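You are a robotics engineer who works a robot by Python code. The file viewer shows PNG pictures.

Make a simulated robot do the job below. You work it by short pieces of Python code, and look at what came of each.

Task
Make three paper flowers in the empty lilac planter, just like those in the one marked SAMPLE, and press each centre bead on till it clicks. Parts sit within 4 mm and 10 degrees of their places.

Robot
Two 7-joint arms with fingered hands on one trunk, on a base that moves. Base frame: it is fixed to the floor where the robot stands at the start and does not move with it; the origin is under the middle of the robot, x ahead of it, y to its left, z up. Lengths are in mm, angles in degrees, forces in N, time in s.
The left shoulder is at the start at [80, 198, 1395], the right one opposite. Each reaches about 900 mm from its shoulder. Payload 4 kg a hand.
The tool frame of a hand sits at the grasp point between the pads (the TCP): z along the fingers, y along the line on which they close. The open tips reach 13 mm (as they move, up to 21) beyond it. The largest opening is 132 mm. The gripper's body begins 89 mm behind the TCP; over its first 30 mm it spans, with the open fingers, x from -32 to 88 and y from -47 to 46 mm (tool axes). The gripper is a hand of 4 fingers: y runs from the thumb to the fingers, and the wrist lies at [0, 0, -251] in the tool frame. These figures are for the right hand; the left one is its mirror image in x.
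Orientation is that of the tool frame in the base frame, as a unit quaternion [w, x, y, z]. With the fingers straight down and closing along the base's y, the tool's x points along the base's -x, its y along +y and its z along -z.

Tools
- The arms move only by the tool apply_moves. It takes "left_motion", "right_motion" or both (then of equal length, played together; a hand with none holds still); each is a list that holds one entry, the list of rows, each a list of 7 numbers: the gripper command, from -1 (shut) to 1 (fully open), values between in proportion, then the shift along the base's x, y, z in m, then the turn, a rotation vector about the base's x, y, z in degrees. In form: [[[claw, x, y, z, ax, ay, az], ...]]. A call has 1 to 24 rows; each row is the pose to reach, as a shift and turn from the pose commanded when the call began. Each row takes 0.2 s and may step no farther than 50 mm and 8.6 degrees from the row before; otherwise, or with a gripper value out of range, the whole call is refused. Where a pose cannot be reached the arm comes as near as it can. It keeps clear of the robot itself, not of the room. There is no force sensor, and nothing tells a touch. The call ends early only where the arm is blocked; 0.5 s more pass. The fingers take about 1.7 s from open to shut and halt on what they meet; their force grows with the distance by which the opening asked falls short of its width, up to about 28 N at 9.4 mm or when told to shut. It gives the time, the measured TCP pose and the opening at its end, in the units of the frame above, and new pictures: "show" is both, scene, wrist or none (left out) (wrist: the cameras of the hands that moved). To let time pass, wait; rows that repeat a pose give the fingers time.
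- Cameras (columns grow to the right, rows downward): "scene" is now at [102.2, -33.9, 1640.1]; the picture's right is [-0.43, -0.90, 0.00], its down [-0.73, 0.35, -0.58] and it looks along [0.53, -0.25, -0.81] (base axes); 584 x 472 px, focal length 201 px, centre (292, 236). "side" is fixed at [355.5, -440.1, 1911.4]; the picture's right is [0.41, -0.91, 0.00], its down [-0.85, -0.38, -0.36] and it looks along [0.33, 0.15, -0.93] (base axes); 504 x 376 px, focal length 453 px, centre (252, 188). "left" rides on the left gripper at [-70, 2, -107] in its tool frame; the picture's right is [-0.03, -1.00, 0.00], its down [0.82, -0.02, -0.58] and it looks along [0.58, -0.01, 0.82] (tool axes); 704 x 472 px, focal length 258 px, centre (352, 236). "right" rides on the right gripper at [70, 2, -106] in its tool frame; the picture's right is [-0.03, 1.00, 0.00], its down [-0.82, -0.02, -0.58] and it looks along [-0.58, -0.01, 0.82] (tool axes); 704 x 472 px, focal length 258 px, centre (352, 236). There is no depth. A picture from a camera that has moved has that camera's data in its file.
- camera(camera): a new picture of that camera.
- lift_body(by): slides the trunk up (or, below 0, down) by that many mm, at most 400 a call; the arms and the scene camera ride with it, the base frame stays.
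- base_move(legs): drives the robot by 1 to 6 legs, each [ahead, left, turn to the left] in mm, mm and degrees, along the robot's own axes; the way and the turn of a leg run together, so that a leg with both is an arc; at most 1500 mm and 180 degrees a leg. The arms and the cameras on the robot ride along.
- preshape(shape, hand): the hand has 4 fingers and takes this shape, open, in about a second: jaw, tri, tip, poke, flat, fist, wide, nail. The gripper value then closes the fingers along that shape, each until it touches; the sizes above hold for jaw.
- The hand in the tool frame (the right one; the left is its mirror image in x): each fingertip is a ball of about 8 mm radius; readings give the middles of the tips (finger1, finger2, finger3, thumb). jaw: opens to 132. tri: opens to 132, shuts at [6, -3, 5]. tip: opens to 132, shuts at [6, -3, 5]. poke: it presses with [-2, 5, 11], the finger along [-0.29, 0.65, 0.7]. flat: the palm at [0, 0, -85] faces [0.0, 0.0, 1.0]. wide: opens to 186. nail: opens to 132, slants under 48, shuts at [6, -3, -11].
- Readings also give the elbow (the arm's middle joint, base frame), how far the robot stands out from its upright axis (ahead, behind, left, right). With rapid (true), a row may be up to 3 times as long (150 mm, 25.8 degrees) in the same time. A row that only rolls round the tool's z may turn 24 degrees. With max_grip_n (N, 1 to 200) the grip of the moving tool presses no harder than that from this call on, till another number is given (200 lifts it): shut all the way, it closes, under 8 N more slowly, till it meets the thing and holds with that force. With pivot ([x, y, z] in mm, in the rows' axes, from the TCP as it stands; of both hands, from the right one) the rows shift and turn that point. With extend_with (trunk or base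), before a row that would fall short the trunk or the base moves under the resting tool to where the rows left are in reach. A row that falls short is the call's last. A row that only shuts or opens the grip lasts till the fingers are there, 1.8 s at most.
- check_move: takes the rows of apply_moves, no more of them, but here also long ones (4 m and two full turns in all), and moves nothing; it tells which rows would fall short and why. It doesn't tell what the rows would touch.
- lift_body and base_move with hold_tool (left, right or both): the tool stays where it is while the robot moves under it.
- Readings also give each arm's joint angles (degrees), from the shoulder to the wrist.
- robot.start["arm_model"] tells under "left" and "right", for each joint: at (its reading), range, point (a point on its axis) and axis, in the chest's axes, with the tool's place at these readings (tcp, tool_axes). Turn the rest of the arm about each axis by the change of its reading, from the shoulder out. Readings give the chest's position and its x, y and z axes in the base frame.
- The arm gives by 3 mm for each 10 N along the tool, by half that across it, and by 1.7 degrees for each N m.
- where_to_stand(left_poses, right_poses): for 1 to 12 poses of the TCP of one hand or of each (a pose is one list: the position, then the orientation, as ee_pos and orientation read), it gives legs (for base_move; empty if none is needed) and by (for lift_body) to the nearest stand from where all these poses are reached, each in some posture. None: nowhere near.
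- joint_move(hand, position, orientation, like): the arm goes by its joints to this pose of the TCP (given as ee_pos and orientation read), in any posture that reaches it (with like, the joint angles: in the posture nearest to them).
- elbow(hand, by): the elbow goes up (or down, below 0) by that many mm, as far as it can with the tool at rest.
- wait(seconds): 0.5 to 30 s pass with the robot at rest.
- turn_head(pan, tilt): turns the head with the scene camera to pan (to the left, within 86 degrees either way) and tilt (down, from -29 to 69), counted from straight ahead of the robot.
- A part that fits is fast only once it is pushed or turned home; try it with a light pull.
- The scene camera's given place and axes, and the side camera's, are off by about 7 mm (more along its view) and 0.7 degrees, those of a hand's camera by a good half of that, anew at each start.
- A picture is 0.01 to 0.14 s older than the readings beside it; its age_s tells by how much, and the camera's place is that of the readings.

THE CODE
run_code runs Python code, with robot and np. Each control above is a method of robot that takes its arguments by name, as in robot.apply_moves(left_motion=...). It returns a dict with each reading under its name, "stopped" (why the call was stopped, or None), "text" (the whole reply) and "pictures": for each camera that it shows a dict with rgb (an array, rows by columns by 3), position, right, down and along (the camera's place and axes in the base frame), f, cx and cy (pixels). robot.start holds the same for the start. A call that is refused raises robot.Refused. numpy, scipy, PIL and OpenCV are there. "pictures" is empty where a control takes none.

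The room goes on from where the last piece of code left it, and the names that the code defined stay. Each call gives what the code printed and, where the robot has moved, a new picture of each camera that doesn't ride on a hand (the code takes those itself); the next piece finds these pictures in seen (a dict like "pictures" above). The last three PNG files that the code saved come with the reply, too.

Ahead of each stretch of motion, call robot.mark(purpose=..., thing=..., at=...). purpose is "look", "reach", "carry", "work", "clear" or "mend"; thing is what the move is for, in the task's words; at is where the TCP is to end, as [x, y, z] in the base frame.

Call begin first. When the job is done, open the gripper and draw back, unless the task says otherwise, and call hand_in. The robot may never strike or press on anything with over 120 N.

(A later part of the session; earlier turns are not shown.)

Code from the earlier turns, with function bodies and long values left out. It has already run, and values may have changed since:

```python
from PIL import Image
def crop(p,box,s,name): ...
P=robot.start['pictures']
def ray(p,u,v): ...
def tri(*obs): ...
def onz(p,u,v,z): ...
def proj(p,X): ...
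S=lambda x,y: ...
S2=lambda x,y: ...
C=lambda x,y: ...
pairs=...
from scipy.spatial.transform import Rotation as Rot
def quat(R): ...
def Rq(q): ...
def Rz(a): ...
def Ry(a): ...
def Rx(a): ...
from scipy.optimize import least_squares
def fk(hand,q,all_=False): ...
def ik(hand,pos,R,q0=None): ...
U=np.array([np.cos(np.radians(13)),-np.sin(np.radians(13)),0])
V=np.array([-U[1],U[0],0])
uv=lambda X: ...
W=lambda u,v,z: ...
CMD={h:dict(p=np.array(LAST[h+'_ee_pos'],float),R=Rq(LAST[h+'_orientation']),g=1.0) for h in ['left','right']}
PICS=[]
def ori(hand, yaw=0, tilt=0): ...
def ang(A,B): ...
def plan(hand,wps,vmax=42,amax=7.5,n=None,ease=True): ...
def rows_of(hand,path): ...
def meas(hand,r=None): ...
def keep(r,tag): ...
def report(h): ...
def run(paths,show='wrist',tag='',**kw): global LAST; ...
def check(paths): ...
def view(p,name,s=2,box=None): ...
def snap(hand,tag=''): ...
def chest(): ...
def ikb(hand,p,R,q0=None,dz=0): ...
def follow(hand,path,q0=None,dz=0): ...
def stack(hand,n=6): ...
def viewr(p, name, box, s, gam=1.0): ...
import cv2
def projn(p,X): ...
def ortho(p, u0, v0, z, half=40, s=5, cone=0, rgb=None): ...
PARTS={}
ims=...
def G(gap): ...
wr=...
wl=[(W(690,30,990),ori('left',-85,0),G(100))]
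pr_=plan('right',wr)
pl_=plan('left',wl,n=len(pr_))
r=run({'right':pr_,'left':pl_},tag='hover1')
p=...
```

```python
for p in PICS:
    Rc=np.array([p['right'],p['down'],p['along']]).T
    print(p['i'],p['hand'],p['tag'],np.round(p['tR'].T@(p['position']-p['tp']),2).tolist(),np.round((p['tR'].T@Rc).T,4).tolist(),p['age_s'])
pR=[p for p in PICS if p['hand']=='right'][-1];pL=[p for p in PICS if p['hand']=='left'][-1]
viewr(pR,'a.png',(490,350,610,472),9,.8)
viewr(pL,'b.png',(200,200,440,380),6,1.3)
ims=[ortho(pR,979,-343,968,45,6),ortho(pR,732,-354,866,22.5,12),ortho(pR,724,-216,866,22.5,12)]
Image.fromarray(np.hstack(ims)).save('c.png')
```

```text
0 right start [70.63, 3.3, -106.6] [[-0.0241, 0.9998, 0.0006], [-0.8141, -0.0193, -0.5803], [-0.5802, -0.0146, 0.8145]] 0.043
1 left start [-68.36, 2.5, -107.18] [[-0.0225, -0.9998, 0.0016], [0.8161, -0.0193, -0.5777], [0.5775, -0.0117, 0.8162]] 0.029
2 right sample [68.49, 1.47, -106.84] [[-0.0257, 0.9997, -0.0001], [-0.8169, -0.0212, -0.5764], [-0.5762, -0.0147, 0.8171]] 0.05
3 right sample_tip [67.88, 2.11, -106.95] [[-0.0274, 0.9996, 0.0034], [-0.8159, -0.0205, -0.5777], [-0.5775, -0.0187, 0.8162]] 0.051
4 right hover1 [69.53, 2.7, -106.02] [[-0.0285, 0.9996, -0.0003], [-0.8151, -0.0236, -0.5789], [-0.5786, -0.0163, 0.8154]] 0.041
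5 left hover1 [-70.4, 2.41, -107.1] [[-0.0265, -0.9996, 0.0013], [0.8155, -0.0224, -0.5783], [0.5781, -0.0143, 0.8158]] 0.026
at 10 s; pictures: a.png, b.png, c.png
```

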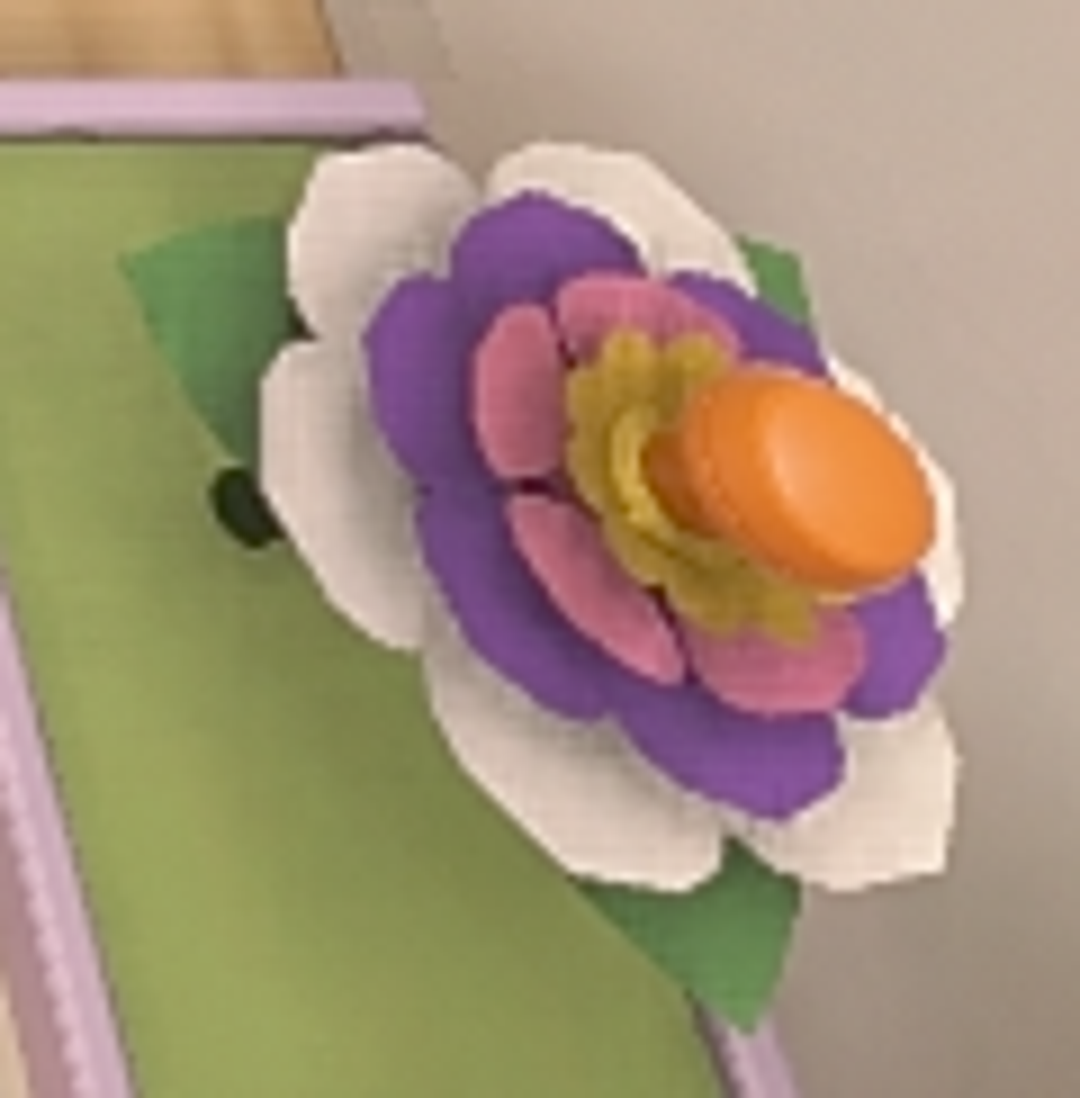

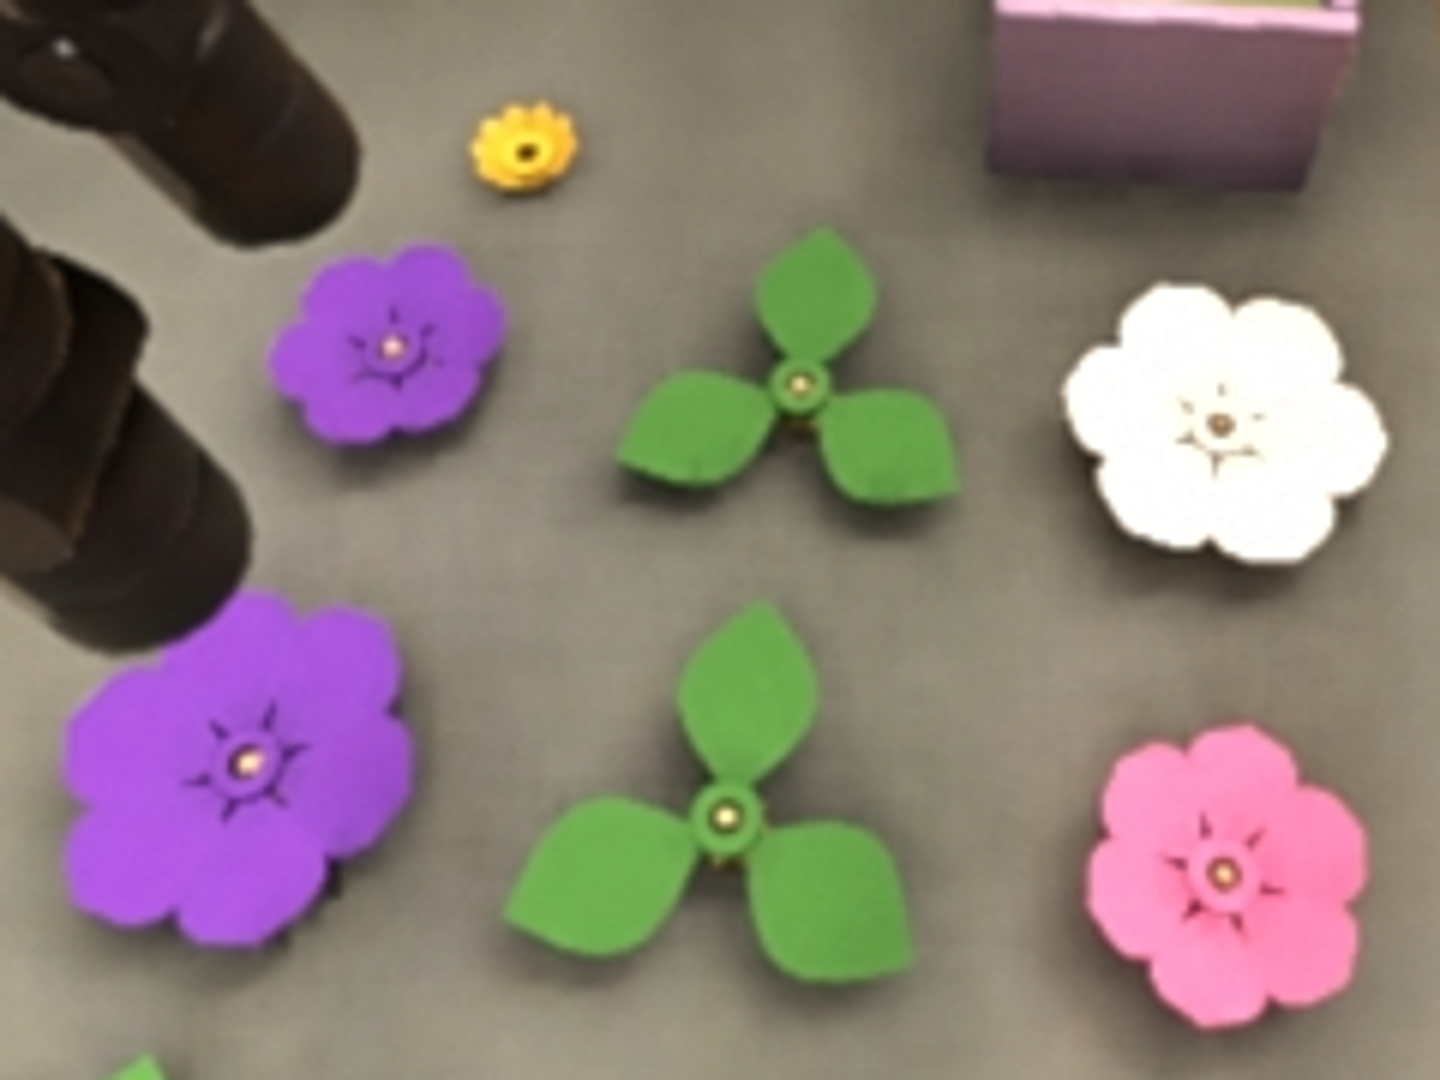

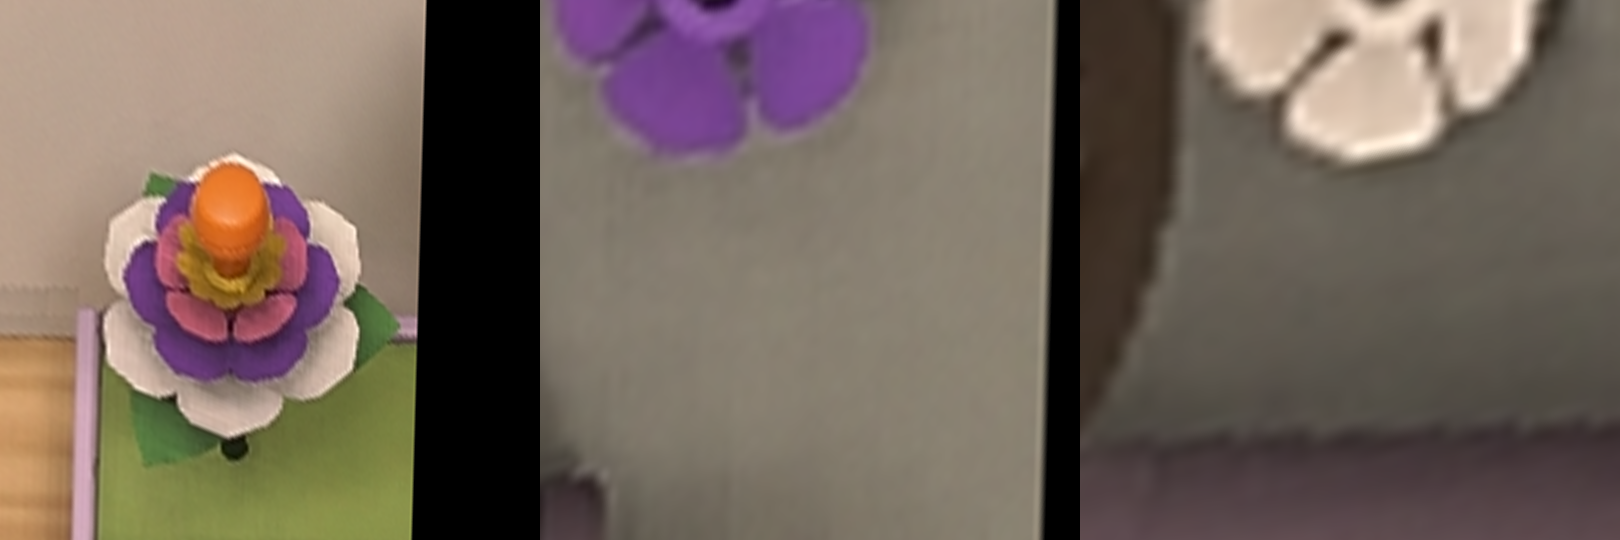

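```python
for i in [2,3]: print(PICS[i]['position'].tolist(),PICS[i]['along'].tolist(),PICS[i]['tp'].tolist())
# coordinates read in the 2x, 180-degree-turned views
def T2(x,y): return (704-x/2,472-y/2)
OB={}  # picture key -> feature -> raw pixel
OB[0]={k:T2(*v) for k,v in {'h1':(195,424),'h3':(487,412),'matTR':(693,233),'matBR':(701,570),'y3':(661,318),'purpS':(602,366),'b3':(550,323),'purpL':(95,318),'purpM':(198,317),'whiteL':(57,488),'l2':(19,393),'l3':(136,392),'st3b':(560,239),'S1b':(609,144),'S2b':(693,144),'S3b':(778,144),'y1':(246,269)}.items()}
OB[3]={k:T2(*v) for k,v in {'matTR':(657,847),'S1':(455,519),'S2':(622,382),'S3':(782,438),'S1b':(475,671),'S2b':(635,650),'S3b':(778,631),'st3t':(72,551)}.items()}
OB[4]={k:T2(*v) for k,v in {'h2':(371,587),'h3':(321,742),'matTL':(754,227),'purpS':(501,858),'whiteS':(530,592),'b2':(590,647),'b3':(580,760),'purpL':(637,334),'purpM':(633,395),'whiteM':(716,281),'l1':(640,286),'l2':(554,336),'y1':(718,396),'st1b':(725,545),'st2b':(731,637),'st3b':(737,753),'S1':(1157,805),'S1b':(1034,812),'st2t':(737,589),'st1t':(733,450),'st3t':(766,695)}.items()}
OB[5]={k:T2(*v) for k,v in {'h1':(791,359),'h2':(789,280),'h3':(787,218),'matTR':(526,191),'matBR':(859,209),'y3':(643,205),'purpS':(692,231),'whiteS':(679,335),'b1':(613,339),'b2':(629,289),'b3':(642,246),'purpL':(483,654),'purpM':(531,516),'whiteL':(807,541),'pinkM':(808,691),'whiteM':(230,828),'l1':(414,854),'l2':(642,672),'l3':(667,528),'y2':(576,451),'st1b':(493,312),'st2b':(519,263),'st3b':(541,221),'st2t':(489,167)}.items()}
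OB['side']={k:v[0][1:] for k,v in pairs.items() if not k.startswith('sp') and not k.endswith('c')}
for k,xy in {'l1':(407,271),'l2':(424,422),'l3':(519,489),'whiteS':(751,624),'purpS':(952,751),'y3':(1055,722),'matBR':(898,1037)}.items(): OB['side'][k]=S(*xy)[1:]
OB['scene']={k:v[1][1:] for k,v in pairs.items() if not k.startswith('sp') and not k.endswith('c')}
def getp(k): return P[k] if isinstance(k,str) else PICS[k]
def corr(p,c):
    Rc=np.array([p['right'],p['down'],p['along']]).T
    u_,s_,vt=np.linalg.svd(Rc);Rc=u_@vt
    R2=Rc@Rot.from_rotvec(np.radians(c[3:6])).as_matrix()
    q=dict(p);q['position']=p['position']+Rc@c[:3];q['right'],q['down'],q['along']=R2.T
    return q
def BA(OB,verbose=True,odo=False):
    names=sorted({f for o in OB.values() for f in o if sum(f in o2 for o2 in OB.values())>=2})
    X0=np.array([tri(*[(getp(k),*o[f]) for k,o in OB.items() if f in o])[0] for f in names])
    cams=['left','right','side','scene'];keys=list(OB)
    def unpack(x):
        cc={c:x[6*i:6*i+6] for i,c in enumerate(cams)};pn={k:x[24+6*i:30+6*i] for i,k in enumerate(keys)}
        return cc,pn,dict(zip(names,x[24+6*len(keys):].reshape(-1,3)))
    def res(x,det=False):
        cc,pn,X=unpack(x);out=[];dd={}
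        for k,o in OB.items():
            p=getp(k);q=corr(p,cc[k if isinstance(k,str) else p['hand']]+pn[k])
            fs=[f for f in o if f in X]
            e=projn(q,np.array([X[f] for f in fs]))-np.array([o[f] for f in fs]);dd[k]=dict(zip(fs,e))
            out.append(e.ravel()/.5);out.append(pn[k]/np.r_[[.3]*3,[.05]*3])
        for c in cams: out.append(cc[c]/(np.r_[[3]*3,[.4]*3] if c in('left','right') else np.r_[7,7,12,[.7]*3]))
        return dd if det else np.concatenate(out)
    s=least_squares(res,np.r_[np.zeros(24+6*len(keys)),X0.ravel()],loss='soft_l1',f_scale=2)
    cc,pn,X=unpack(s.x);dd=res(s.x,True)
    if verbose:
        for c in cams: print(c,np.round(cc[c],2).tolist())
        for k in keys:
            e=np.array(list(dd[k].values()));print(k,'rms',round(float(np.sqrt((e**2).mean())),2),np.round(pn[k],2).tolist(),{f:np.round(v,1).tolist() for f,v in dd[k].items() if np.abs(v).max()>1.2})
    return cc,pn,X
cc,pn,X=BA(OB)
for k,v in X.items(): print(k,uv(v))
```

```text
[651.2, -568.4, 1026.0] [0.8766, -0.4273, -0.2211] [761.4, -621.7, 992.5]
[652.0, -568.6, 1026.2] [0.8768, -0.4286, -0.2181] [761.8, -622.0, 992.4]
left [1.09, 3.55, 2.37, -0.15, 0.28, 0.09]
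right [0.06, -0.97, -9.25, 0.5, -0.2, 0.14]
side [0.39, -1.3, -8.81, 0.12, 0.07, 0.15]
scene [-0.7, 5.87, -1.54, -0.23, -0.47, 0.02]
0 rms 0.16 [-0.02, 0.05, -0.06, -0.01, 0.0, 0.0] {}
3 rms 0.14 [0.01, -0.12, 0.02, 0.02, 0.0, -0.01] {}
4 rms 0.19 [0.01, 0.06, -0.01, 0.0, -0.01, 0.0] {}
5 rms 0.19 [0.01, 0.03, 0.02, -0.0, 0.0, 0.0] {}
side rms 0.25 [0.0, -0.0, -0.01, 0.0, 0.0, 0.0] {}
scene rms 0.2 [-0.0, 0.01, -0.0, -0.0, -0.0, 0.0] {}
S1 [1004.3 -344.3  953.5]
S1b [1003.6 -344.3  874. ]
S2 [1001.7 -424.7 1014. ]
S2b [1000.3 -423.9  874.8]
S3 [1000.5 -504.5  983.2]
S3b [ 999.9 -504.2  873.9]
b1 [ 782.  -192.7  843.7]
b2 [ 781.6 -252.4  844.3]
b3 [ 781.9 -313.1  844.3]
h1 [ 656.5 -145.1  879.8]
h2 [ 658.7 -224.6  880.1]
h3 [ 661.4 -305.   880.4]
l1 [798.1 114.8 839.2]
l2 [719.4  36.2 842.1]
l3 [719.1 -42.  842. ]
matBR [ 586.6 -423.4  829.2]
matTL [925.  236.3 829.4]
matTR [ 925.2 -422.5  830.4]
pinkM [641.4  36.6 843.9]
pinkS [ 881.1 -117.   836.8]
purpL [797.6  36.2 842. ]
purpM [797.6 -41.3 841.9]
purpS [ 744.3 -354.9  835.9]
st1b [ 866.9 -193.5  860. ]
st1t [ 867.  -193.4  962.5]
st2b [ 867.1 -253.8  860.4]
st2t [ 866.5 -253.   932. ]
st3b [ 866.5 -313.8  861.1]
st3t [ 868.  -312.5  993.7]
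whiteL [641.3 -42.  842. ]
whiteM [875.  114.5 842.7]
whiteS [ 736.2 -212.   835.4]
y1 [870.2 -37.7 834.5]
y2 [786.9 -95.2 834.6]
y3 [ 796.8 -396.1  835.9]
at 10 s; pictures: none, as the robot has not moved
```

```python
from scipy.ndimage import map_coordinates, gaussian_filter
NOM={'right':(np.array([69.6,2.3,-106.4]),np.array([[-0.0265,0.9996,0.0005],[-0.8157,-0.0215,-0.578],[-0.578,-0.016,0.816]])),
     'left':(np.array([-69.6,2.4,-106.8]),np.array([[-0.0255,-0.9996,0.001],[0.8158,-0.021,-0.578],[0.5778,-0.0135,0.816]]))}
def toolcam(hand,c=None):
    p=dict(position=NOM[hand][0],right=NOM[hand][1][0],down=NOM[hand][1][1],along=NOM[hand][1][2],f=257.9,cx=352.,cy=236.)
    return corr(p,cc[hand] if c is None else c)
def samp(img,px):
    px=np.asarray(px)
    if img.ndim==2: return map_coordinates(img,[px[...,1]-.5,px[...,0]-.5],order=1,mode='nearest')
    return np.stack([samp(img[...,i],px) for i in range(img.shape[2])],-1)
def draw(p,pts,name,box,s,gam=.8,col=(0,255,255),rad=1.2):
    from PIL import ImageDraw
    im=viewr(p,None,box,s,gam);d=ImageDraw.Draw(im);H,Wd=p['rgb'].shape[:2]
    for q in np.asarray(pts).reshape(-1,2):
        x=(Wd-q[0]-box[0])*s;y=(H-q[1]-box[1])*s;d.ellipse([x-rad,y-rad,x+rad,y+rad],fill=col)
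    if name: im.save(name)
    return im
def sphere_outline(cam,c,r,n=48):
    d=c-cam['position'];D=np.linalg.norm(d);d=d/D
    e1=np.cross(cam['down'],d);e1/=np.linalg.norm(e1);e2=np.cross(d,e1)
    a=np.linspace(0,2*np.pi,n,endpoint=False)
    return projn(cam,c-d*r*r/D+r*np.sqrt(1-r*r/D/D)*(np.outer(np.cos(a),e1)+np.outer(np.sin(a),e2)))
for p,nm in [(pR,'a.png'),(pL,'b.png')]:
    cam=toolcam(p['hand']);g=np.abs(p['tips'][:,1]).mean()
    tips=np.array([[sx*18,sy*g,5] for sx in(1,-1) for sy in(1,-1)],float)
    pts=np.vstack([sphere_outline(cam,t,8) for t in tips])
    draw(p,pts,nm,(180,180,540,330),4,.6)
a=cv2.cvtColor(PICS[2]['rgb'],cv2.COLOR_RGB2GRAY).astype(np.float32)[20:220,260:450];b=cv2.cvtColor(PICS[3]['rgb'],cv2.COLOR_RGB2GRAY).astype(np.float32)[20:220,260:450]
print(cv2.phaseCorrelate(a,b))
```

```text
((0.18360554392282324, -0.6944089930150028), 1.0294914923111598)
at 10 s; pictures: a.png, b.png
```

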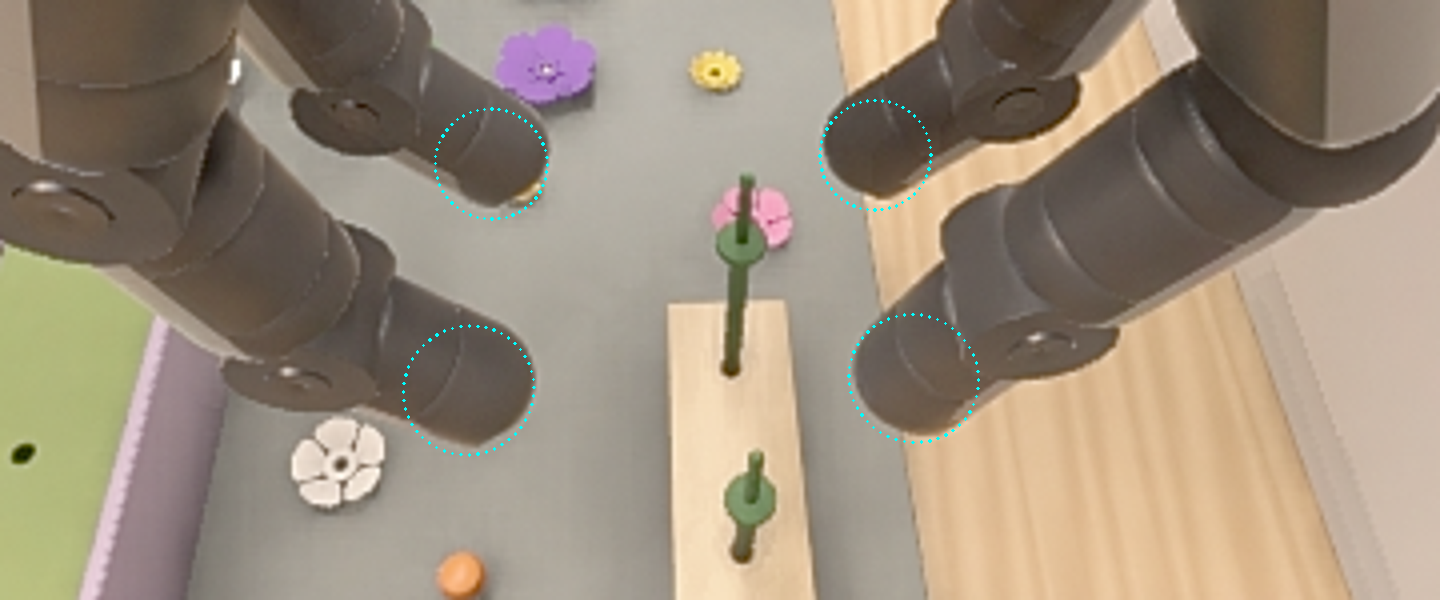

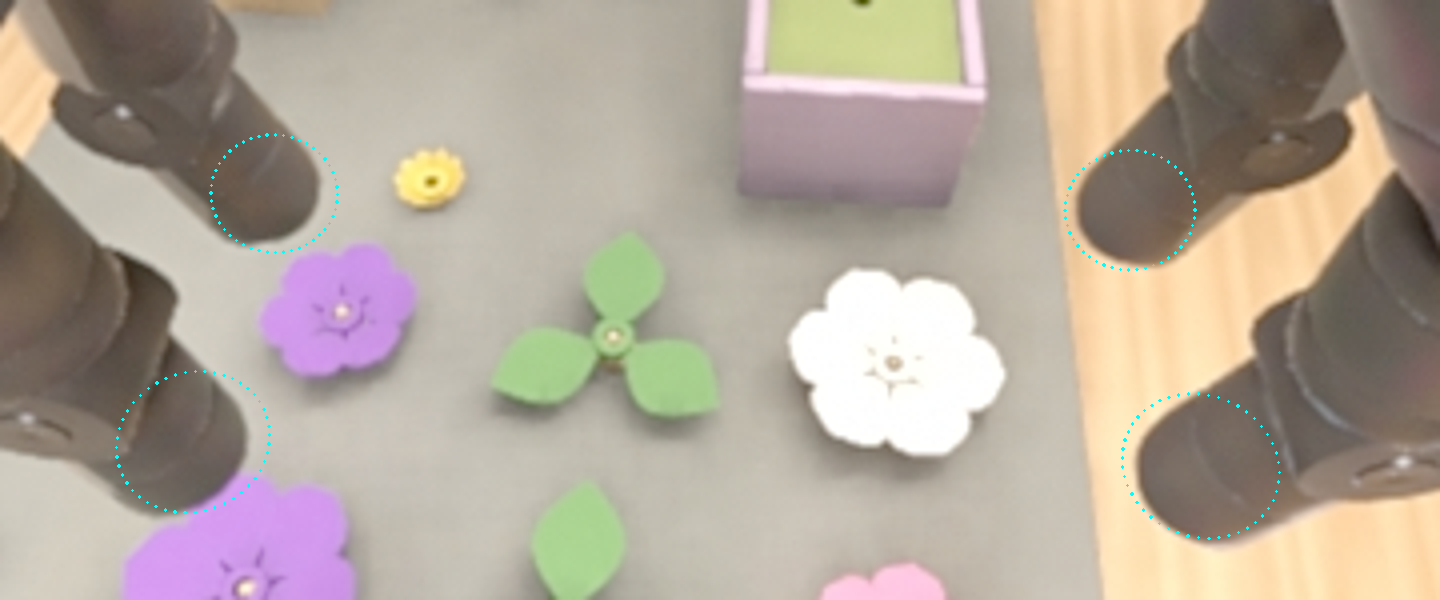

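```python
def tip_edges(p,c=None,rng=7):
    cam=toolcam(p['hand'],c);g=np.abs(p['tips'][:,1]).mean();img=gaussian_filter(p['rgb'].astype(float),(.6,.6,0)).mean(2)
    out=[]
    for sx in(1,-1):
        for sy in(1,-1):
            t=np.array([sx*18,sy*g,5.]);c0=projn(cam,t)
            ax=projn(cam,t+np.array([0,-sy*3,6.]))-c0;ax/=np.linalg.norm(ax)
            for q in sphere_outline(cam,t,7.7,60):
                n=(q-c0)/np.linalg.norm(q-c0)
                if n@ax<.25: continue
                s=np.arange(-rng,rng+.01,.1);pr=samp(img,q+s[:,None]*n);gr=np.gradient(gaussian_filter(pr,3));i=np.argmax(gr)
                if gr[i]>1.2 and 3<i<len(s)-4: out.append((t,q+s[i]*n))
    return out
start_l=dict(P['left'],hand='left',tips=np.array(robot.start['left_fingertips']))
TE={'right':sum([tip_edges(PICS[i]) for i in(0,3,4)],[]),'left':sum([tip_edges(p,cc['left']+np.array([0,0,4,0,0,0])) for p in(PICS[1],PICS[5])],[])}
def tipres(hand,c,r):
    cam=toolcam(hand,c);T=np.array([t for t,q in TE[hand]]);Q=np.array([q for t,q in TE[hand]])
    d=cam['along']+np.outer((Q[:,0]-352)/257.9,cam['right'])+np.outer((Q[:,1]-236)/257.9,cam['down']);d/=np.linalg.norm(d,axis=1)[:,None]
    return np.linalg.norm(np.cross(T-cam['position'],d),axis=1)-r
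for h in TE:
    s=least_squares(lambda x:np.r_[tipres(h,x[:6],x[6])/.3,x[:6]/np.r_[4,4,8,.4,.4,.4]],np.r_[cc[h],8],loss='soft_l1');print(h,len(TE[h]),np.round(s.x,2).tolist(),np.std(tipres(h,s.x[:6],s.x[6])))
def BA(OB,verbose=True):
    names=sorted({f for o in OB.values() for f in o if sum(f in o2 for o2 in OB.values())>=2})
    X0=np.array([X[f] if f in X else tri(*[(getp(k),*o[f]) for k,o in OB.items() if f in o])[0] for f in names])
    cams=['left','right','side','scene'];keys=list(OB)
    def unpack(x):
        cc={c:x[6*i:6*i+6] for i,c in enumerate(cams)};pn={k:x[24+6*i:30+6*i] for i,k in enumerate(keys)}
        return cc,pn,dict(zip(names,x[24+6*len(keys):-1].reshape(-1,3))),x[-1]
    def res(x,det=False):
        cc,pn,X,r=unpack(x);out=[];dd={}
        for k,o in OB.items():
            p=getp(k);q=corr(p,cc[k if isinstance(k,str) else p['hand']]+pn[k])
            fs=[f for f in o if f in X]
            e=projn(q,np.array([X[f] for f in fs]))-np.array([o[f] for f in fs]);dd[k]=dict(zip(fs,e))
            out.append(e.ravel()/.3);out.append(pn[k]/np.r_[[.3]*3,[.05]*3])
        for c in cams: out.append(cc[c]/(np.r_[3,3,6,[.4]*3] if c in('left','right') else np.r_[7,7,12,[.7]*3]))
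        for h in TE: out.append(tipres(h,cc[h],r)/1.5)
        return dd if det else np.concatenate(out)
    s=least_squares(res,np.r_[np.concatenate([cc[c] for c in cams]),np.zeros(6*len(keys)),X0.ravel(),7.7],loss='soft_l1',f_scale=2)
    c2,pn,X2,r=unpack(s.x);dd=res(s.x,True)
    if verbose:
        for c in cams: print(c,np.round(c2[c],2).tolist())
        print('r',r,{h:(round(tipres(h,c2[h],r).mean(),2),round(tipres(h,c2[h],r).std(),2)) for h in TE})
        for k in keys:
            e=np.array(list(dd[k].values()));print(k,'rms',round(float(np.sqrt((e**2).mean())),2),np.round(pn[k],2).tolist(),{f:np.round(v,1).tolist() for f,v in dd[k].items() if np.abs(v).max()>1.})
    return c2,pn,X2
cc,pn,X=BA(OB)
for k,v in X.items(): print(k,uv(v))
```

```text
right 304 [0.87, -0.09, -7.86, 1.63, -0.37, -0.1, 8.11] 0.5104078188871702
left 204 [0.93, 5.31, 6.24, 0.88, 0.17, -0.18, 7.76] 0.5761206330440979
left [0.23, 2.77, 6.24, -0.2, 0.39, 0.02]
right [0.57, -2.53, -8.0, 0.57, -0.29, 0.04]
side [-1.08, -0.37, -5.56, 0.09, 0.18, 0.06]
scene [0.67, 9.57, 2.41, -0.09, -0.49, -0.06]
r 8.002412321278586 {'right': (np.float64(0.08), np.float64(0.56)), 'left': (np.float64(-0.07), np.float64(0.62))}
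0 rms 0.17 [-0.46, 0.48, 0.11, -0.07, -0.04, 0.04] {}
3 rms 0.14 [-0.11, -0.25, -0.2, 0.03, -0.01, -0.03] {}
4 rms 0.19 [0.08, 0.09, 0.35, 0.01, 0.01, 0.0] {}
5 rms 0.19 [-0.0, 0.01, -0.36, -0.0, 0.0, 0.03] {}
side rms 0.25 [-0.0, -0.0, -0.0, 0.0, 0.0, 0.0] {}
scene rms 0.2 [0.0, 0.01, 0.0, -0.0, -0.0, -0.0] {}
S1 [1004.4 -344.7  951.2]
S1b [1003.8 -344.8  871.8]
S2 [1001.7 -424.7 1011.8]
S2b [1000.3 -424.3  872.7]
S3 [1000.7 -504.6  981.1]
S3b [1000.2 -504.6  871.8]
b1 [ 781.8 -193.6  841.3]
b2 [ 781.6 -253.3  841.8]
b3 [ 782.  -313.9  842. ]
h1 [ 656.4 -145.9  877.5]
h2 [ 658.8 -225.6  877.6]
h3 [ 661.4 -305.7  878.1]
l1 [797.5 113.3 836.5]
l2 [719.   34.8 839.6]
l3 [718.8 -43.1 839.6]
matBR [ 586.9 -424.1  826.6]
matTL [924.3 234.9 826.9]
matTR [ 925.5 -423.   828.2]
pinkM [641.2  35.2 841.4]
pinkS [ 880.8 -117.9  834.5]
purpL [797.1  34.9 839.3]
purpM [797.3 -42.5 839.4]
purpS [ 744.4 -355.7  833.6]
st1b [ 866.7 -194.3  857.6]
st1t [ 866.7 -194.   960.1]
st2b [ 867.  -254.5  858. ]
st2t [ 866.3 -253.5  929.5]
st3b [ 866.5 -314.5  858.8]
st3t [ 867.8 -313.2  991.7]
whiteL [641.1 -43.2 839.6]
whiteM [874.3 113.2 840.1]
whiteS [ 736.2 -212.9  832.9]
y1 [870.  -38.6 831.8]
y2 [786.6 -96.3 832.2]
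y3 [ 797.1 -396.8  833.6]
at 10 s; pictures: none, as the robot has not moved
```

```python
def cam(p): 
    if isinstance(p,int): p=PICS[p]
    return corr(p,cc[p['hand']]+pn.get(p['i'],np.zeros(6)))
def onaxis(q,px,x0):
    # point of the ray nearest to the vertical line through x0 -> (z, lateral miss)
    o,d=ray(q,*px);h=d[:2];t=((x0[:2]-o[:2])@h)/(h@h);pt=o+d*t
    return round(pt[2],1),round(float(np.cross(h/np.linalg.norm(h),pt[:2]-x0[:2])),1)
q=cam(3)
for nm,xy in {'tip':(72,548),'pin L':(76,620),'pin R':(106,615),'collar top':(113,688),'collar L':(60,708),'collar R':(166,678),'cone end':(128,738),'shaft L':(139,850),'shaft R':(182,838)}.items(): print('tall stem',nm,onaxis(q,T2(*xy),X['st3t']))
A=lambda x,y:(704-(275+x/9),472-(175+y/9))
for nm,xy in {'bead top':(322,86),'bead L':(254,143),'bead R':(394,143),'head bottom':(325,195),'neck L':(290,225),'neck R':(364,225),'yel L':(232,248),'yel R':(428,245),'yel bottom':(330,300),'small L':(187,292),'small R':(467,278),'mid L':(122,334),'mid R':(535,315),'large L':(80,385),'large R':(590,372),'large bottom':(338,452),'collar R':(403,490),'cone end':(347,570)}.items(): print('S2',nm,onaxis(q,A(*xy),X['S2']))
q=cam(5)
for xy,z in [((733,401),882),((852,404),882),((729,456),828),((836,461),828)]: print(uv(onz(q,*T2(*xy),z)))
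viewr(PICS[3],'a.png',(20,265,110,400),8,.7)
pinch=lambda hand: np.array([18. if hand=='right' else -18.,0,5])
def tcp_for(hand,pt,R,off=None): return pt-R@(pinch(hand) if off is None else off)
Rr=ori('right',90,0)
for nm,pt in [('short',W(866.7,-254,890)),('med',W(866.7,-194,915)),('h1',W(656,-146,950)),('h2hi',W(659,-226,1035)),('h3hi',W(661,-306,1000))]:
    for dz in[0,-50]: print(nm,dz,*ikb('right',tcp_for('right',pt,Rr),Rr,dz=dz))
```

```text
tall stem tip (np.float64(992.3), -0.1)
tall stem pin L (np.float64(978.8), 2.0)
tall stem pin R (np.float64(978.2), -1.6)
tall stem collar top (np.float64(963.4), 0.3)
tall stem collar L (np.float64(963.3), 6.9)
tall stem collar R (np.float64(961.8), -6.7)
tall stem cone end (np.float64(952.2), 0.4)
tall stem shaft L (np.float64(927.4), 3.4)
tall stem shaft R (np.float64(925.0), -2.5)
S2 bead top (np.float64(1017.7), -0.1)
S2 bead L (np.float64(1012.1), 7.1)
S2 bead R (np.float64(1011.7), -7.3)
S2 head bottom (np.float64(1006.6), 0.1)
S2 neck L (np.float64(1003.6), 3.9)
S2 neck R (np.float64(1003.3), -3.7)
S2 yel L (np.float64(1001.4), 10.0)
S2 yel R (np.float64(1001.1), -10.3)
S2 yel bottom (np.float64(995.6), 0.2)
S2 small L (np.float64(997.0), 14.9)
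S2 small R (np.float64(997.5), -14.3)
S2 mid L (np.float64(993.0), 21.7)
S2 mid R (np.float64(993.4), -21.3)
S2 large L (np.float64(988.0), 26.3)
S2 large R (np.float64(987.3), -27.0)
S2 large bottom (np.float64(979.2), 0.2)
S2 collar R (np.float64(974.8), -6.5)
S2 cone end (np.float64(966.2), -0.1)
[ 688.4 -103.4  882. ]
[ 622.9 -108.2  882. ]
[ 688.9 -105.9  828. ]
[ 620.7 -109.2  828. ]
short 0 [ -7.5  56.2  -3.   27.7 150.6  97.  -21.5] 0.0014499364556080797
short -50 [ -7.5  48.8   6.5  37.5 142.8 113.2 -29.2] 0.00043621715937819557
med 0 [-13.2  60.   -3.9  26.4 149.6  99.  -16.7] 0.0017968598332459961
med -50 [-13.2  52.8   5.5  35.7 141.8 115.2 -24.6] 0.0005350826397522501
h1 0 [-26.5   1.1  33.7  80.3 115.1 153.6 -38. ] 0.00022862789949088465
h1 -50 [-26.5  -5.9  55.2  68.6 107.1 162.5 -46. ] 0.00027268790472280186
h2hi 0 [-15.8 -19.   77.4  59.8 105.8 163.9 -57.9] 0.00037471236827063743
h2hi -50 [-15.8 -22.4  94.9  46.3 105.8 163.9 -57.9] 3.3638338283297986
h3hi 0 [ -4.1 -19.   66.2  70.1 109.1 160.3 -66.3] 0.0003330105078676477
h3hi -50 [ -4.1 -24.9  86.7  56.2 106.7 163.  -68.8] 0.00041742026828078246
at 10 s; pictures: a.png
```

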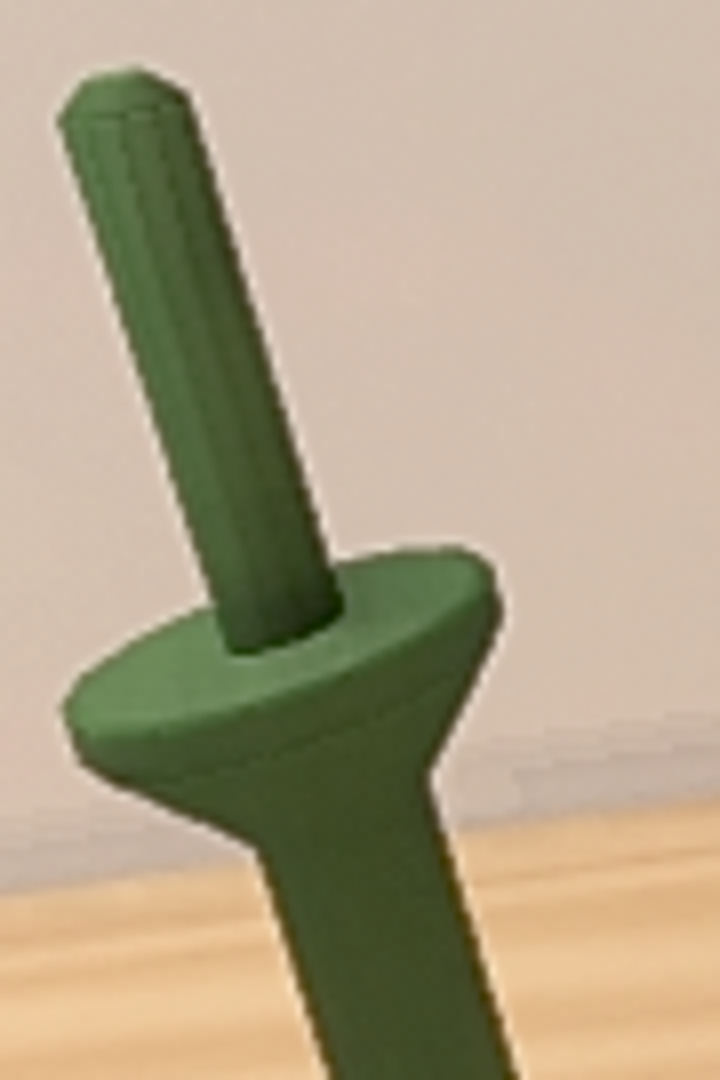

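```python
def truepose(p,fix=True):
    h=p['hand'];q=cam(p) if fix else corr(p,cc[h]);t=toolcam(h)
    Rw=np.array([q['right'],q['down'],q['along']]).T;Rt=np.array([t['right'],t['down'],t['along']]).T
    R=Rw@Rt.T;return q['position']-R@t['position'],R
def perr(p):
    tp,R=truepose(p);print('pic',p['i'],p['hand'],'cam-derived err',uv(tp-p['cp']),'rot',np.round(uv(np.degrees(Rot.from_matrix(R@p['cR'].T).as_rotvec())),2).tolist(),'reading err',uv(p['tp']-p['cp']))
for p in PICS[2:]: perr(p)
OFF={'right':np.array([.8,-.8,1.]),'left':np.zeros(3)}
g=tcp_for('right',W(866.5,-253.9,910),Rr)-W(*OFF['right'])
pa=plan('right',[(g+W(-3,-3,65),Rr,G(32)),(g,Rr,G(26))],vmax=30)
print(follow('right',pa));r=check({'right':pa})
if 'every row' in r['text']:
    robot.mark(purpose='reach',thing='the short stem',at=g.tolist())
    r=run({'right':pa},tag='pre_short');perr(PICS[-1]);print(r['right_fingertips']);view(PICS[-1],'a.png',2)
```

```text
pic 2 right cam-derived err [-2.9  1.7  1.3] rot [0.02, 0.08, -0.06] reading err [-3.3  2.5  0.5]
pic 3 right cam-derived err [-2.3  1.5  1.6] rot [-0.05, -0.06, -0.12] reading err [-2.8  2.3  0.4]
pic 4 right cam-derived err [ 0.9 -0.6  0.8] rot [-0.03, -0.03, -0.02] reading err [ 1.4 -1.1  1.4]
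pic 5 left cam-derived err [-1.3  1.6 -0.3] rot [0.3, 0.04, -0.3] reading err [-1.2  0.6 -0.9]
(array([ -7.6,  52.4,  -0.4,  34.9, 146.9, 105. , -25. ]), np.float64(0.00013301454475808945))
6 rows: every row is in reach
right fingertips at the last pose, as now bent (base frame): [[760.0, -436.0, 911.0], [768.0, -401.0, 911.0], [823.0, -414.0, 911.0], [815.0, -449.0, 911.0]]
right t 12.1 uvz [ 867.9 -235.2  915.6] err [ 2.2 -0.1  1.6] rot [0.0, 0.0, 0.09] gap 27.1 q [-7.5, 53.0, -1.3, 35.7, 146.6, 105.5, -25.3] chest 1395.8
pic 6 right cam-derived err [ 2.1 -1.4  2.2] rot [-0.06, -0.12, -0.01] reading err [ 2.2 -0.1  1.6]
[[18.3, 20.9, 5.0], [-17.9, 19.6, 5.4], [-17.2, -21.5, 4.2], [17.8, -20.5, 4.8]]
at 12 s; pictures: scene, side, a.png
```

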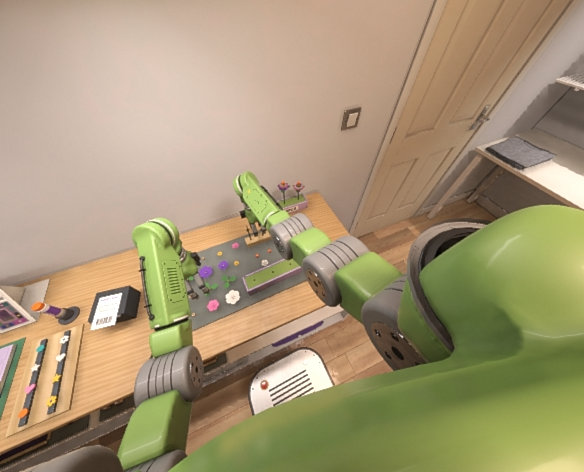

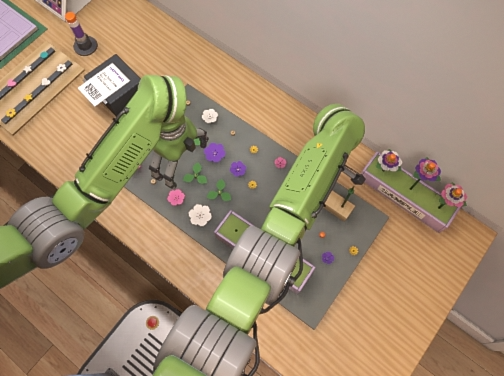

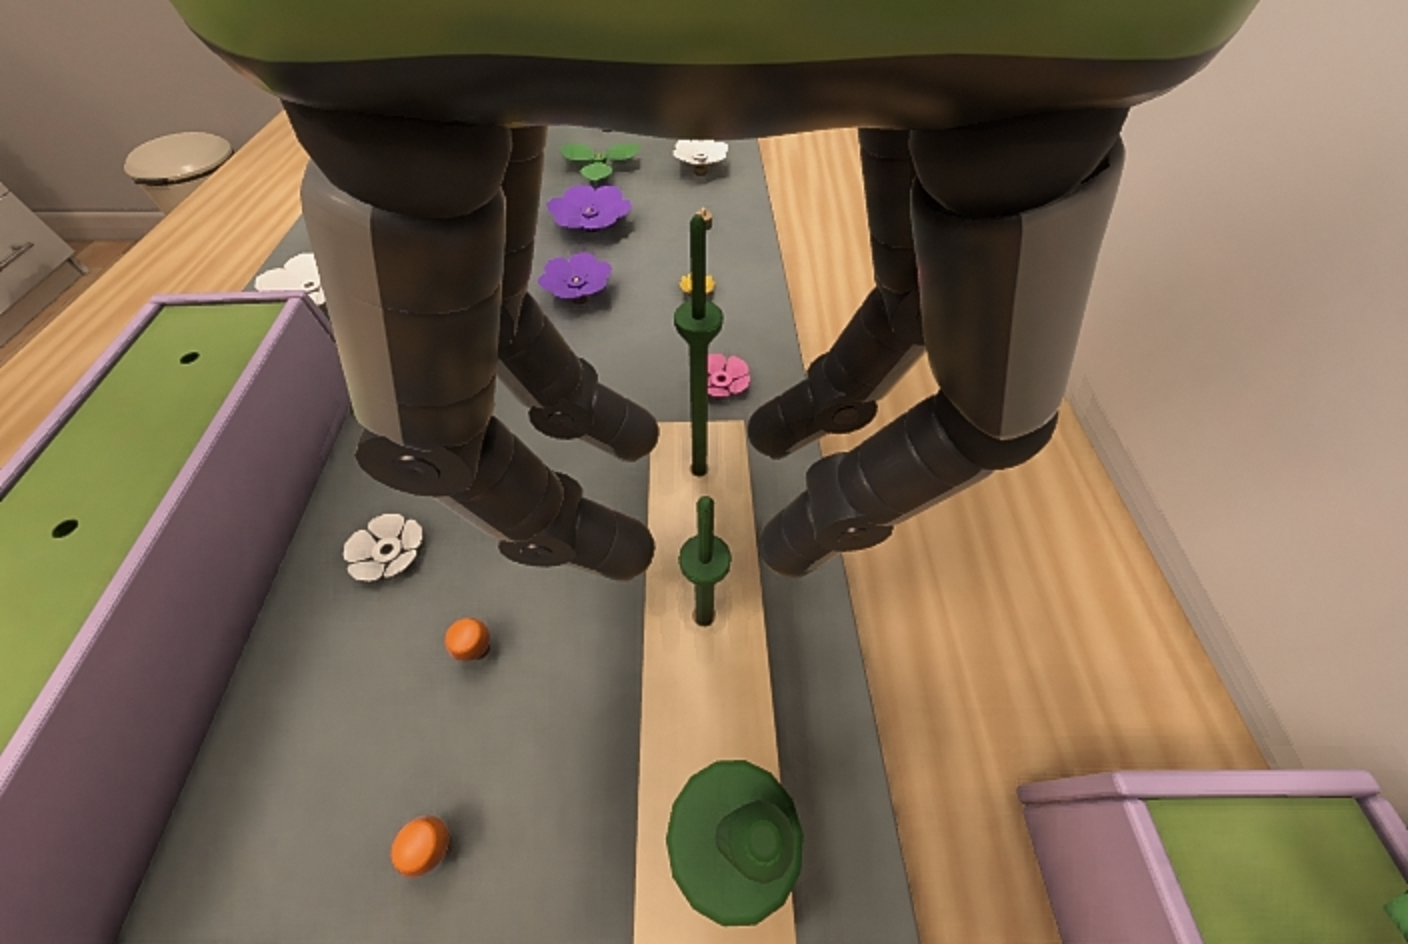

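```python
def blob(p,px,kind,rad):
    a=p['rgb'].astype(float);x0,y0=int(px[0]),int(px[1]);rad=int(rad)
    s=a[max(y0-rad,0):y0+rad+1,max(x0-rad,0):x0+rad+1];yy,xx=np.mgrid[max(y0-rad,0):y0+rad+1,max(x0-rad,0):x0+rad+1]
    yy=yy[:s.shape[0],:s.shape[1]];xx=xx[:s.shape[0],:s.shape[1]]
    if kind=='dark':
        l=s.mean(2);bg=np.median(l);w=np.clip((bg-l)/(bg-l.min()),0,1);w=np.clip((w-.25)/.5,0,1)
    elif kind=='orange':
        l=(s[...,0]-s[...,2])/(s.sum(2)+30);w=np.clip((l-.15)/.15,0,1)
    return np.array([(w*(xx+.5)).sum(),(w*(yy+.5)).sum()])/w.sum()
OB[6]={k:T2(*v) for k,v in {'h1':(189,357),'h2':(65,528),'whiteS':(387,549),'b2':(467,639),'b3':(420,846),'purpL':(590,210),'purpM':(576,280),'pinkS':(720,378),'l1':(599,158),'st1b':(699,470),'st2b':(704,620),'st2t':(706,501),'st1t':(698,217),'st3t':(762,842)}.items()}
for k in [0,4,5,6]:
    for f in ['h1','h2','h3']:
        if f in OB[k]:
            n=blob(PICS[k],OB[k][f],'dark',9 if k==6 else 6);print(k,f,np.round(n-OB[k][f],2).tolist(),end='; ');OB[k][f]=tuple(n)
print()
cc,pn,X=BA(OB)
for k in ['h1','h2','h3','st1b','st1t','st2b','st2t','st3b','st3t','b1','b2','b3']: print(k,uv(X[k]))
def intool(p,Xw):
    tp,R=truepose(p);return R.T@(np.array(Xw)-tp)
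p=PICS[6];perr(p);print(intool(p,X['st2t']),intool(p,X['st2b']))
print('collar',onaxis(cam(p),T2(705,559),X['st2t']))
tc=toolcam('right');tips=np.array([[sx*18,sy*20.8,5] for sx in(1,-1) for sy in(1,-1)],float)
draw(p,np.vstack([sphere_outline(tc,t,8) for t in tips]),'a.png',(290,190,420,330),8,.6)
```

```text
0 h1 [-0.03, 0.01]; 0 h3 [-0.31, -0.3]; 4 h2 [-0.34, 0.01]; 4 h3 [-0.27, 0.22]; 5 h1 [0.07, -0.38]; 5 h2 [0.07, 0.1]; 5 h3 [-0.3, -0.01]; 6 h1 [-0.24, -0.6]; 6 h2 [-0.02, -0.35]; 
left [0.06, 2.88, 6.26, -0.15, 0.46, 0.04]
right [0.5, -2.52, -7.88, 0.57, -0.26, 0.03]
side [0.7, -2.11, -6.09, 0.02, 0.1, 0.07]
scene [0.57, 8.6, 1.84, -0.14, -0.49, -0.05]
r 8.014416587115848 {'right': (np.float64(0.09), np.float64(0.56)), 'left': (np.float64(-0.08), np.float64(0.62))}
0 rms 0.18 [-0.56, 0.53, 0.12, -0.08, -0.04, 0.06] {}
3 rms 0.14 [-0.1, -0.19, -0.29, 0.01, -0.02, -0.03] {}
4 rms 0.31 [-0.07, 0.13, 0.1, -0.0, -0.02, -0.04] {}
5 rms 0.22 [0.08, 0.07, -0.39, -0.01, 0.01, 0.04] {}
side rms 0.25 [0.0, -0.0, -0.0, 0.0, 0.0, 0.0] {}
scene rms 0.2 [0.0, 0.01, 0.0, -0.0, -0.0, -0.0] {}
6 rms 0.2 [0.23, -0.07, 0.4, 0.03, 0.04, 0.02] {}
h1 [ 656.7 -145.6  877.1]
h2 [ 659.2 -225.7  877.3]
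h3 [ 661.6 -305.7  877.6]
st1b [ 866.9 -194.2  857.7]
st1t [ 866.8 -194.7  961.9]
st2b [ 867.1 -254.9  857.7]
st2t [ 867.  -253.   929.8]
st3b [ 866.8 -314.5  858.7]
st3t [ 867.8 -313.1  991.8]
b1 [ 782.2 -193.6  841.2]
b2 [ 782.1 -253.9  841.1]
b3 [ 782.6 -314.   841.6]
pic 6 right cam-derived err [ 1.8 -1.3  1.8] rot [-0.08, -0.07, -0.01] reading err [ 2.2 -0.1  1.6]
[ 16.6   0.5 -14. ] [18.5  0.5 58.2]
collar (np.float64(900.4), -0.1)
at 12 s; pictures: a.png
```

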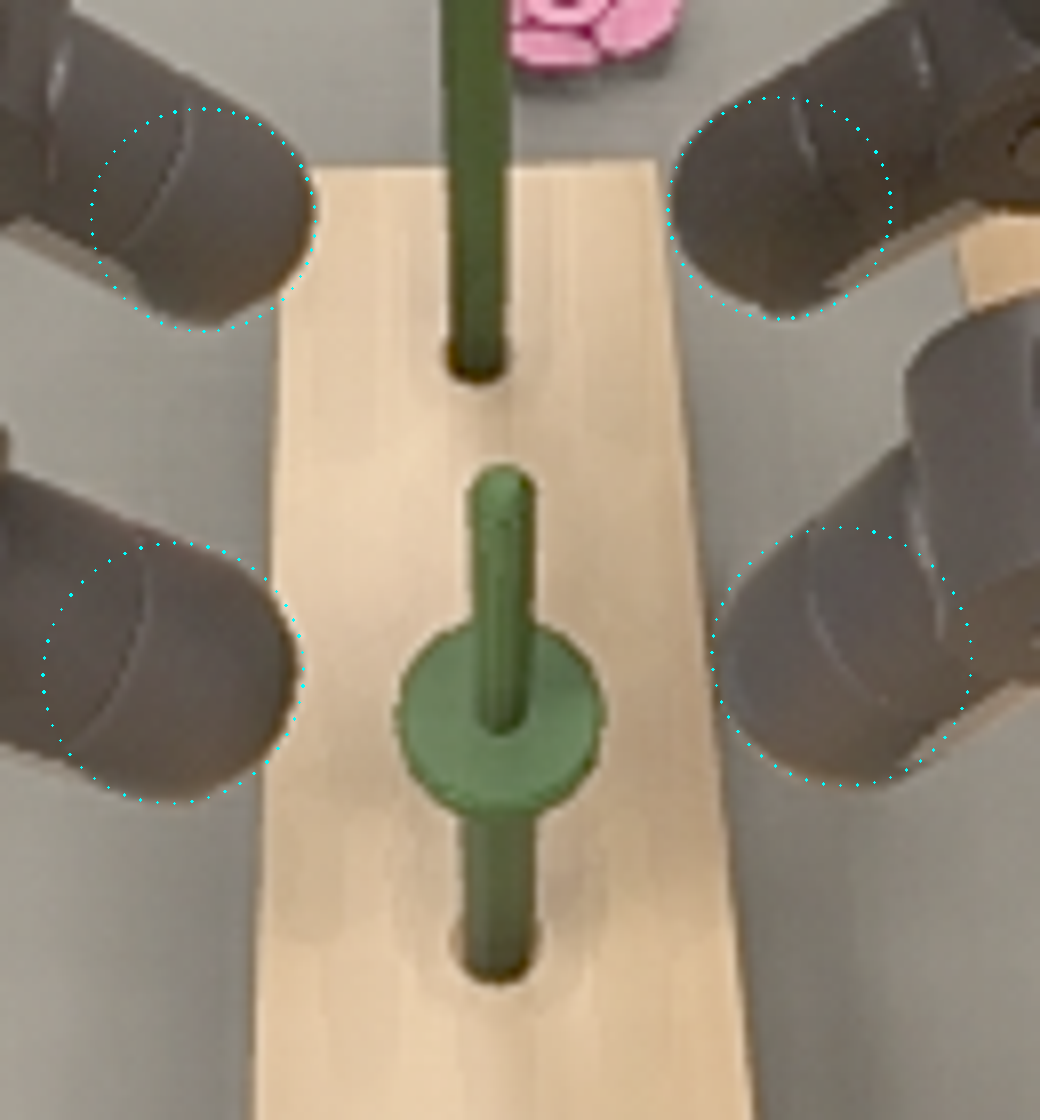

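```python
def rel(hand,du=0,dv=0,dz=0,g=None,R=None):
    c=CMD[hand];return (c['p']+W(du,dv,dz),c['R'] if R is None else R,c['g'] if g is None else g)
robot.mark(purpose='reach',thing='the short stem',at=rel('right',-.4,.8,-1.5)[0].tolist())
r=run({'right':[rel('right',-.4,.8,-1.5,G(14)),rel('right',-.4,.8,-1.5,-1)]},tag='grip_short',max_grip_n=12)
print(r['right_fingertips']);perr(PICS[-1]);viewr(PICS[-1],'a.png',(280,190,430,330),7,.6)
```

```text
right t 13.8 uvz [ 866.4 -234.8  915.6] err [ 1.1 -0.5  3.1] rot [-0.09, -0.07, 0.09] gap 0.0 q [-7.6, 53.1, -1.5, 35.6, 146.7, 105.2, -25.1] chest 1395.8
[[17.4, 9.8, 5.4], [-17.9, 5.5, 5.3], [-18.1, -6.2, 4.5], [18.1, -6.4, 4.7]]
pic 7 right cam-derived err [ 1.3 -1.5  2.6] rot [-0.14, -0.02, 0.16] reading err [ 1.1 -0.5  3.1]
at 14 s; pictures: scene, side, a.png
```

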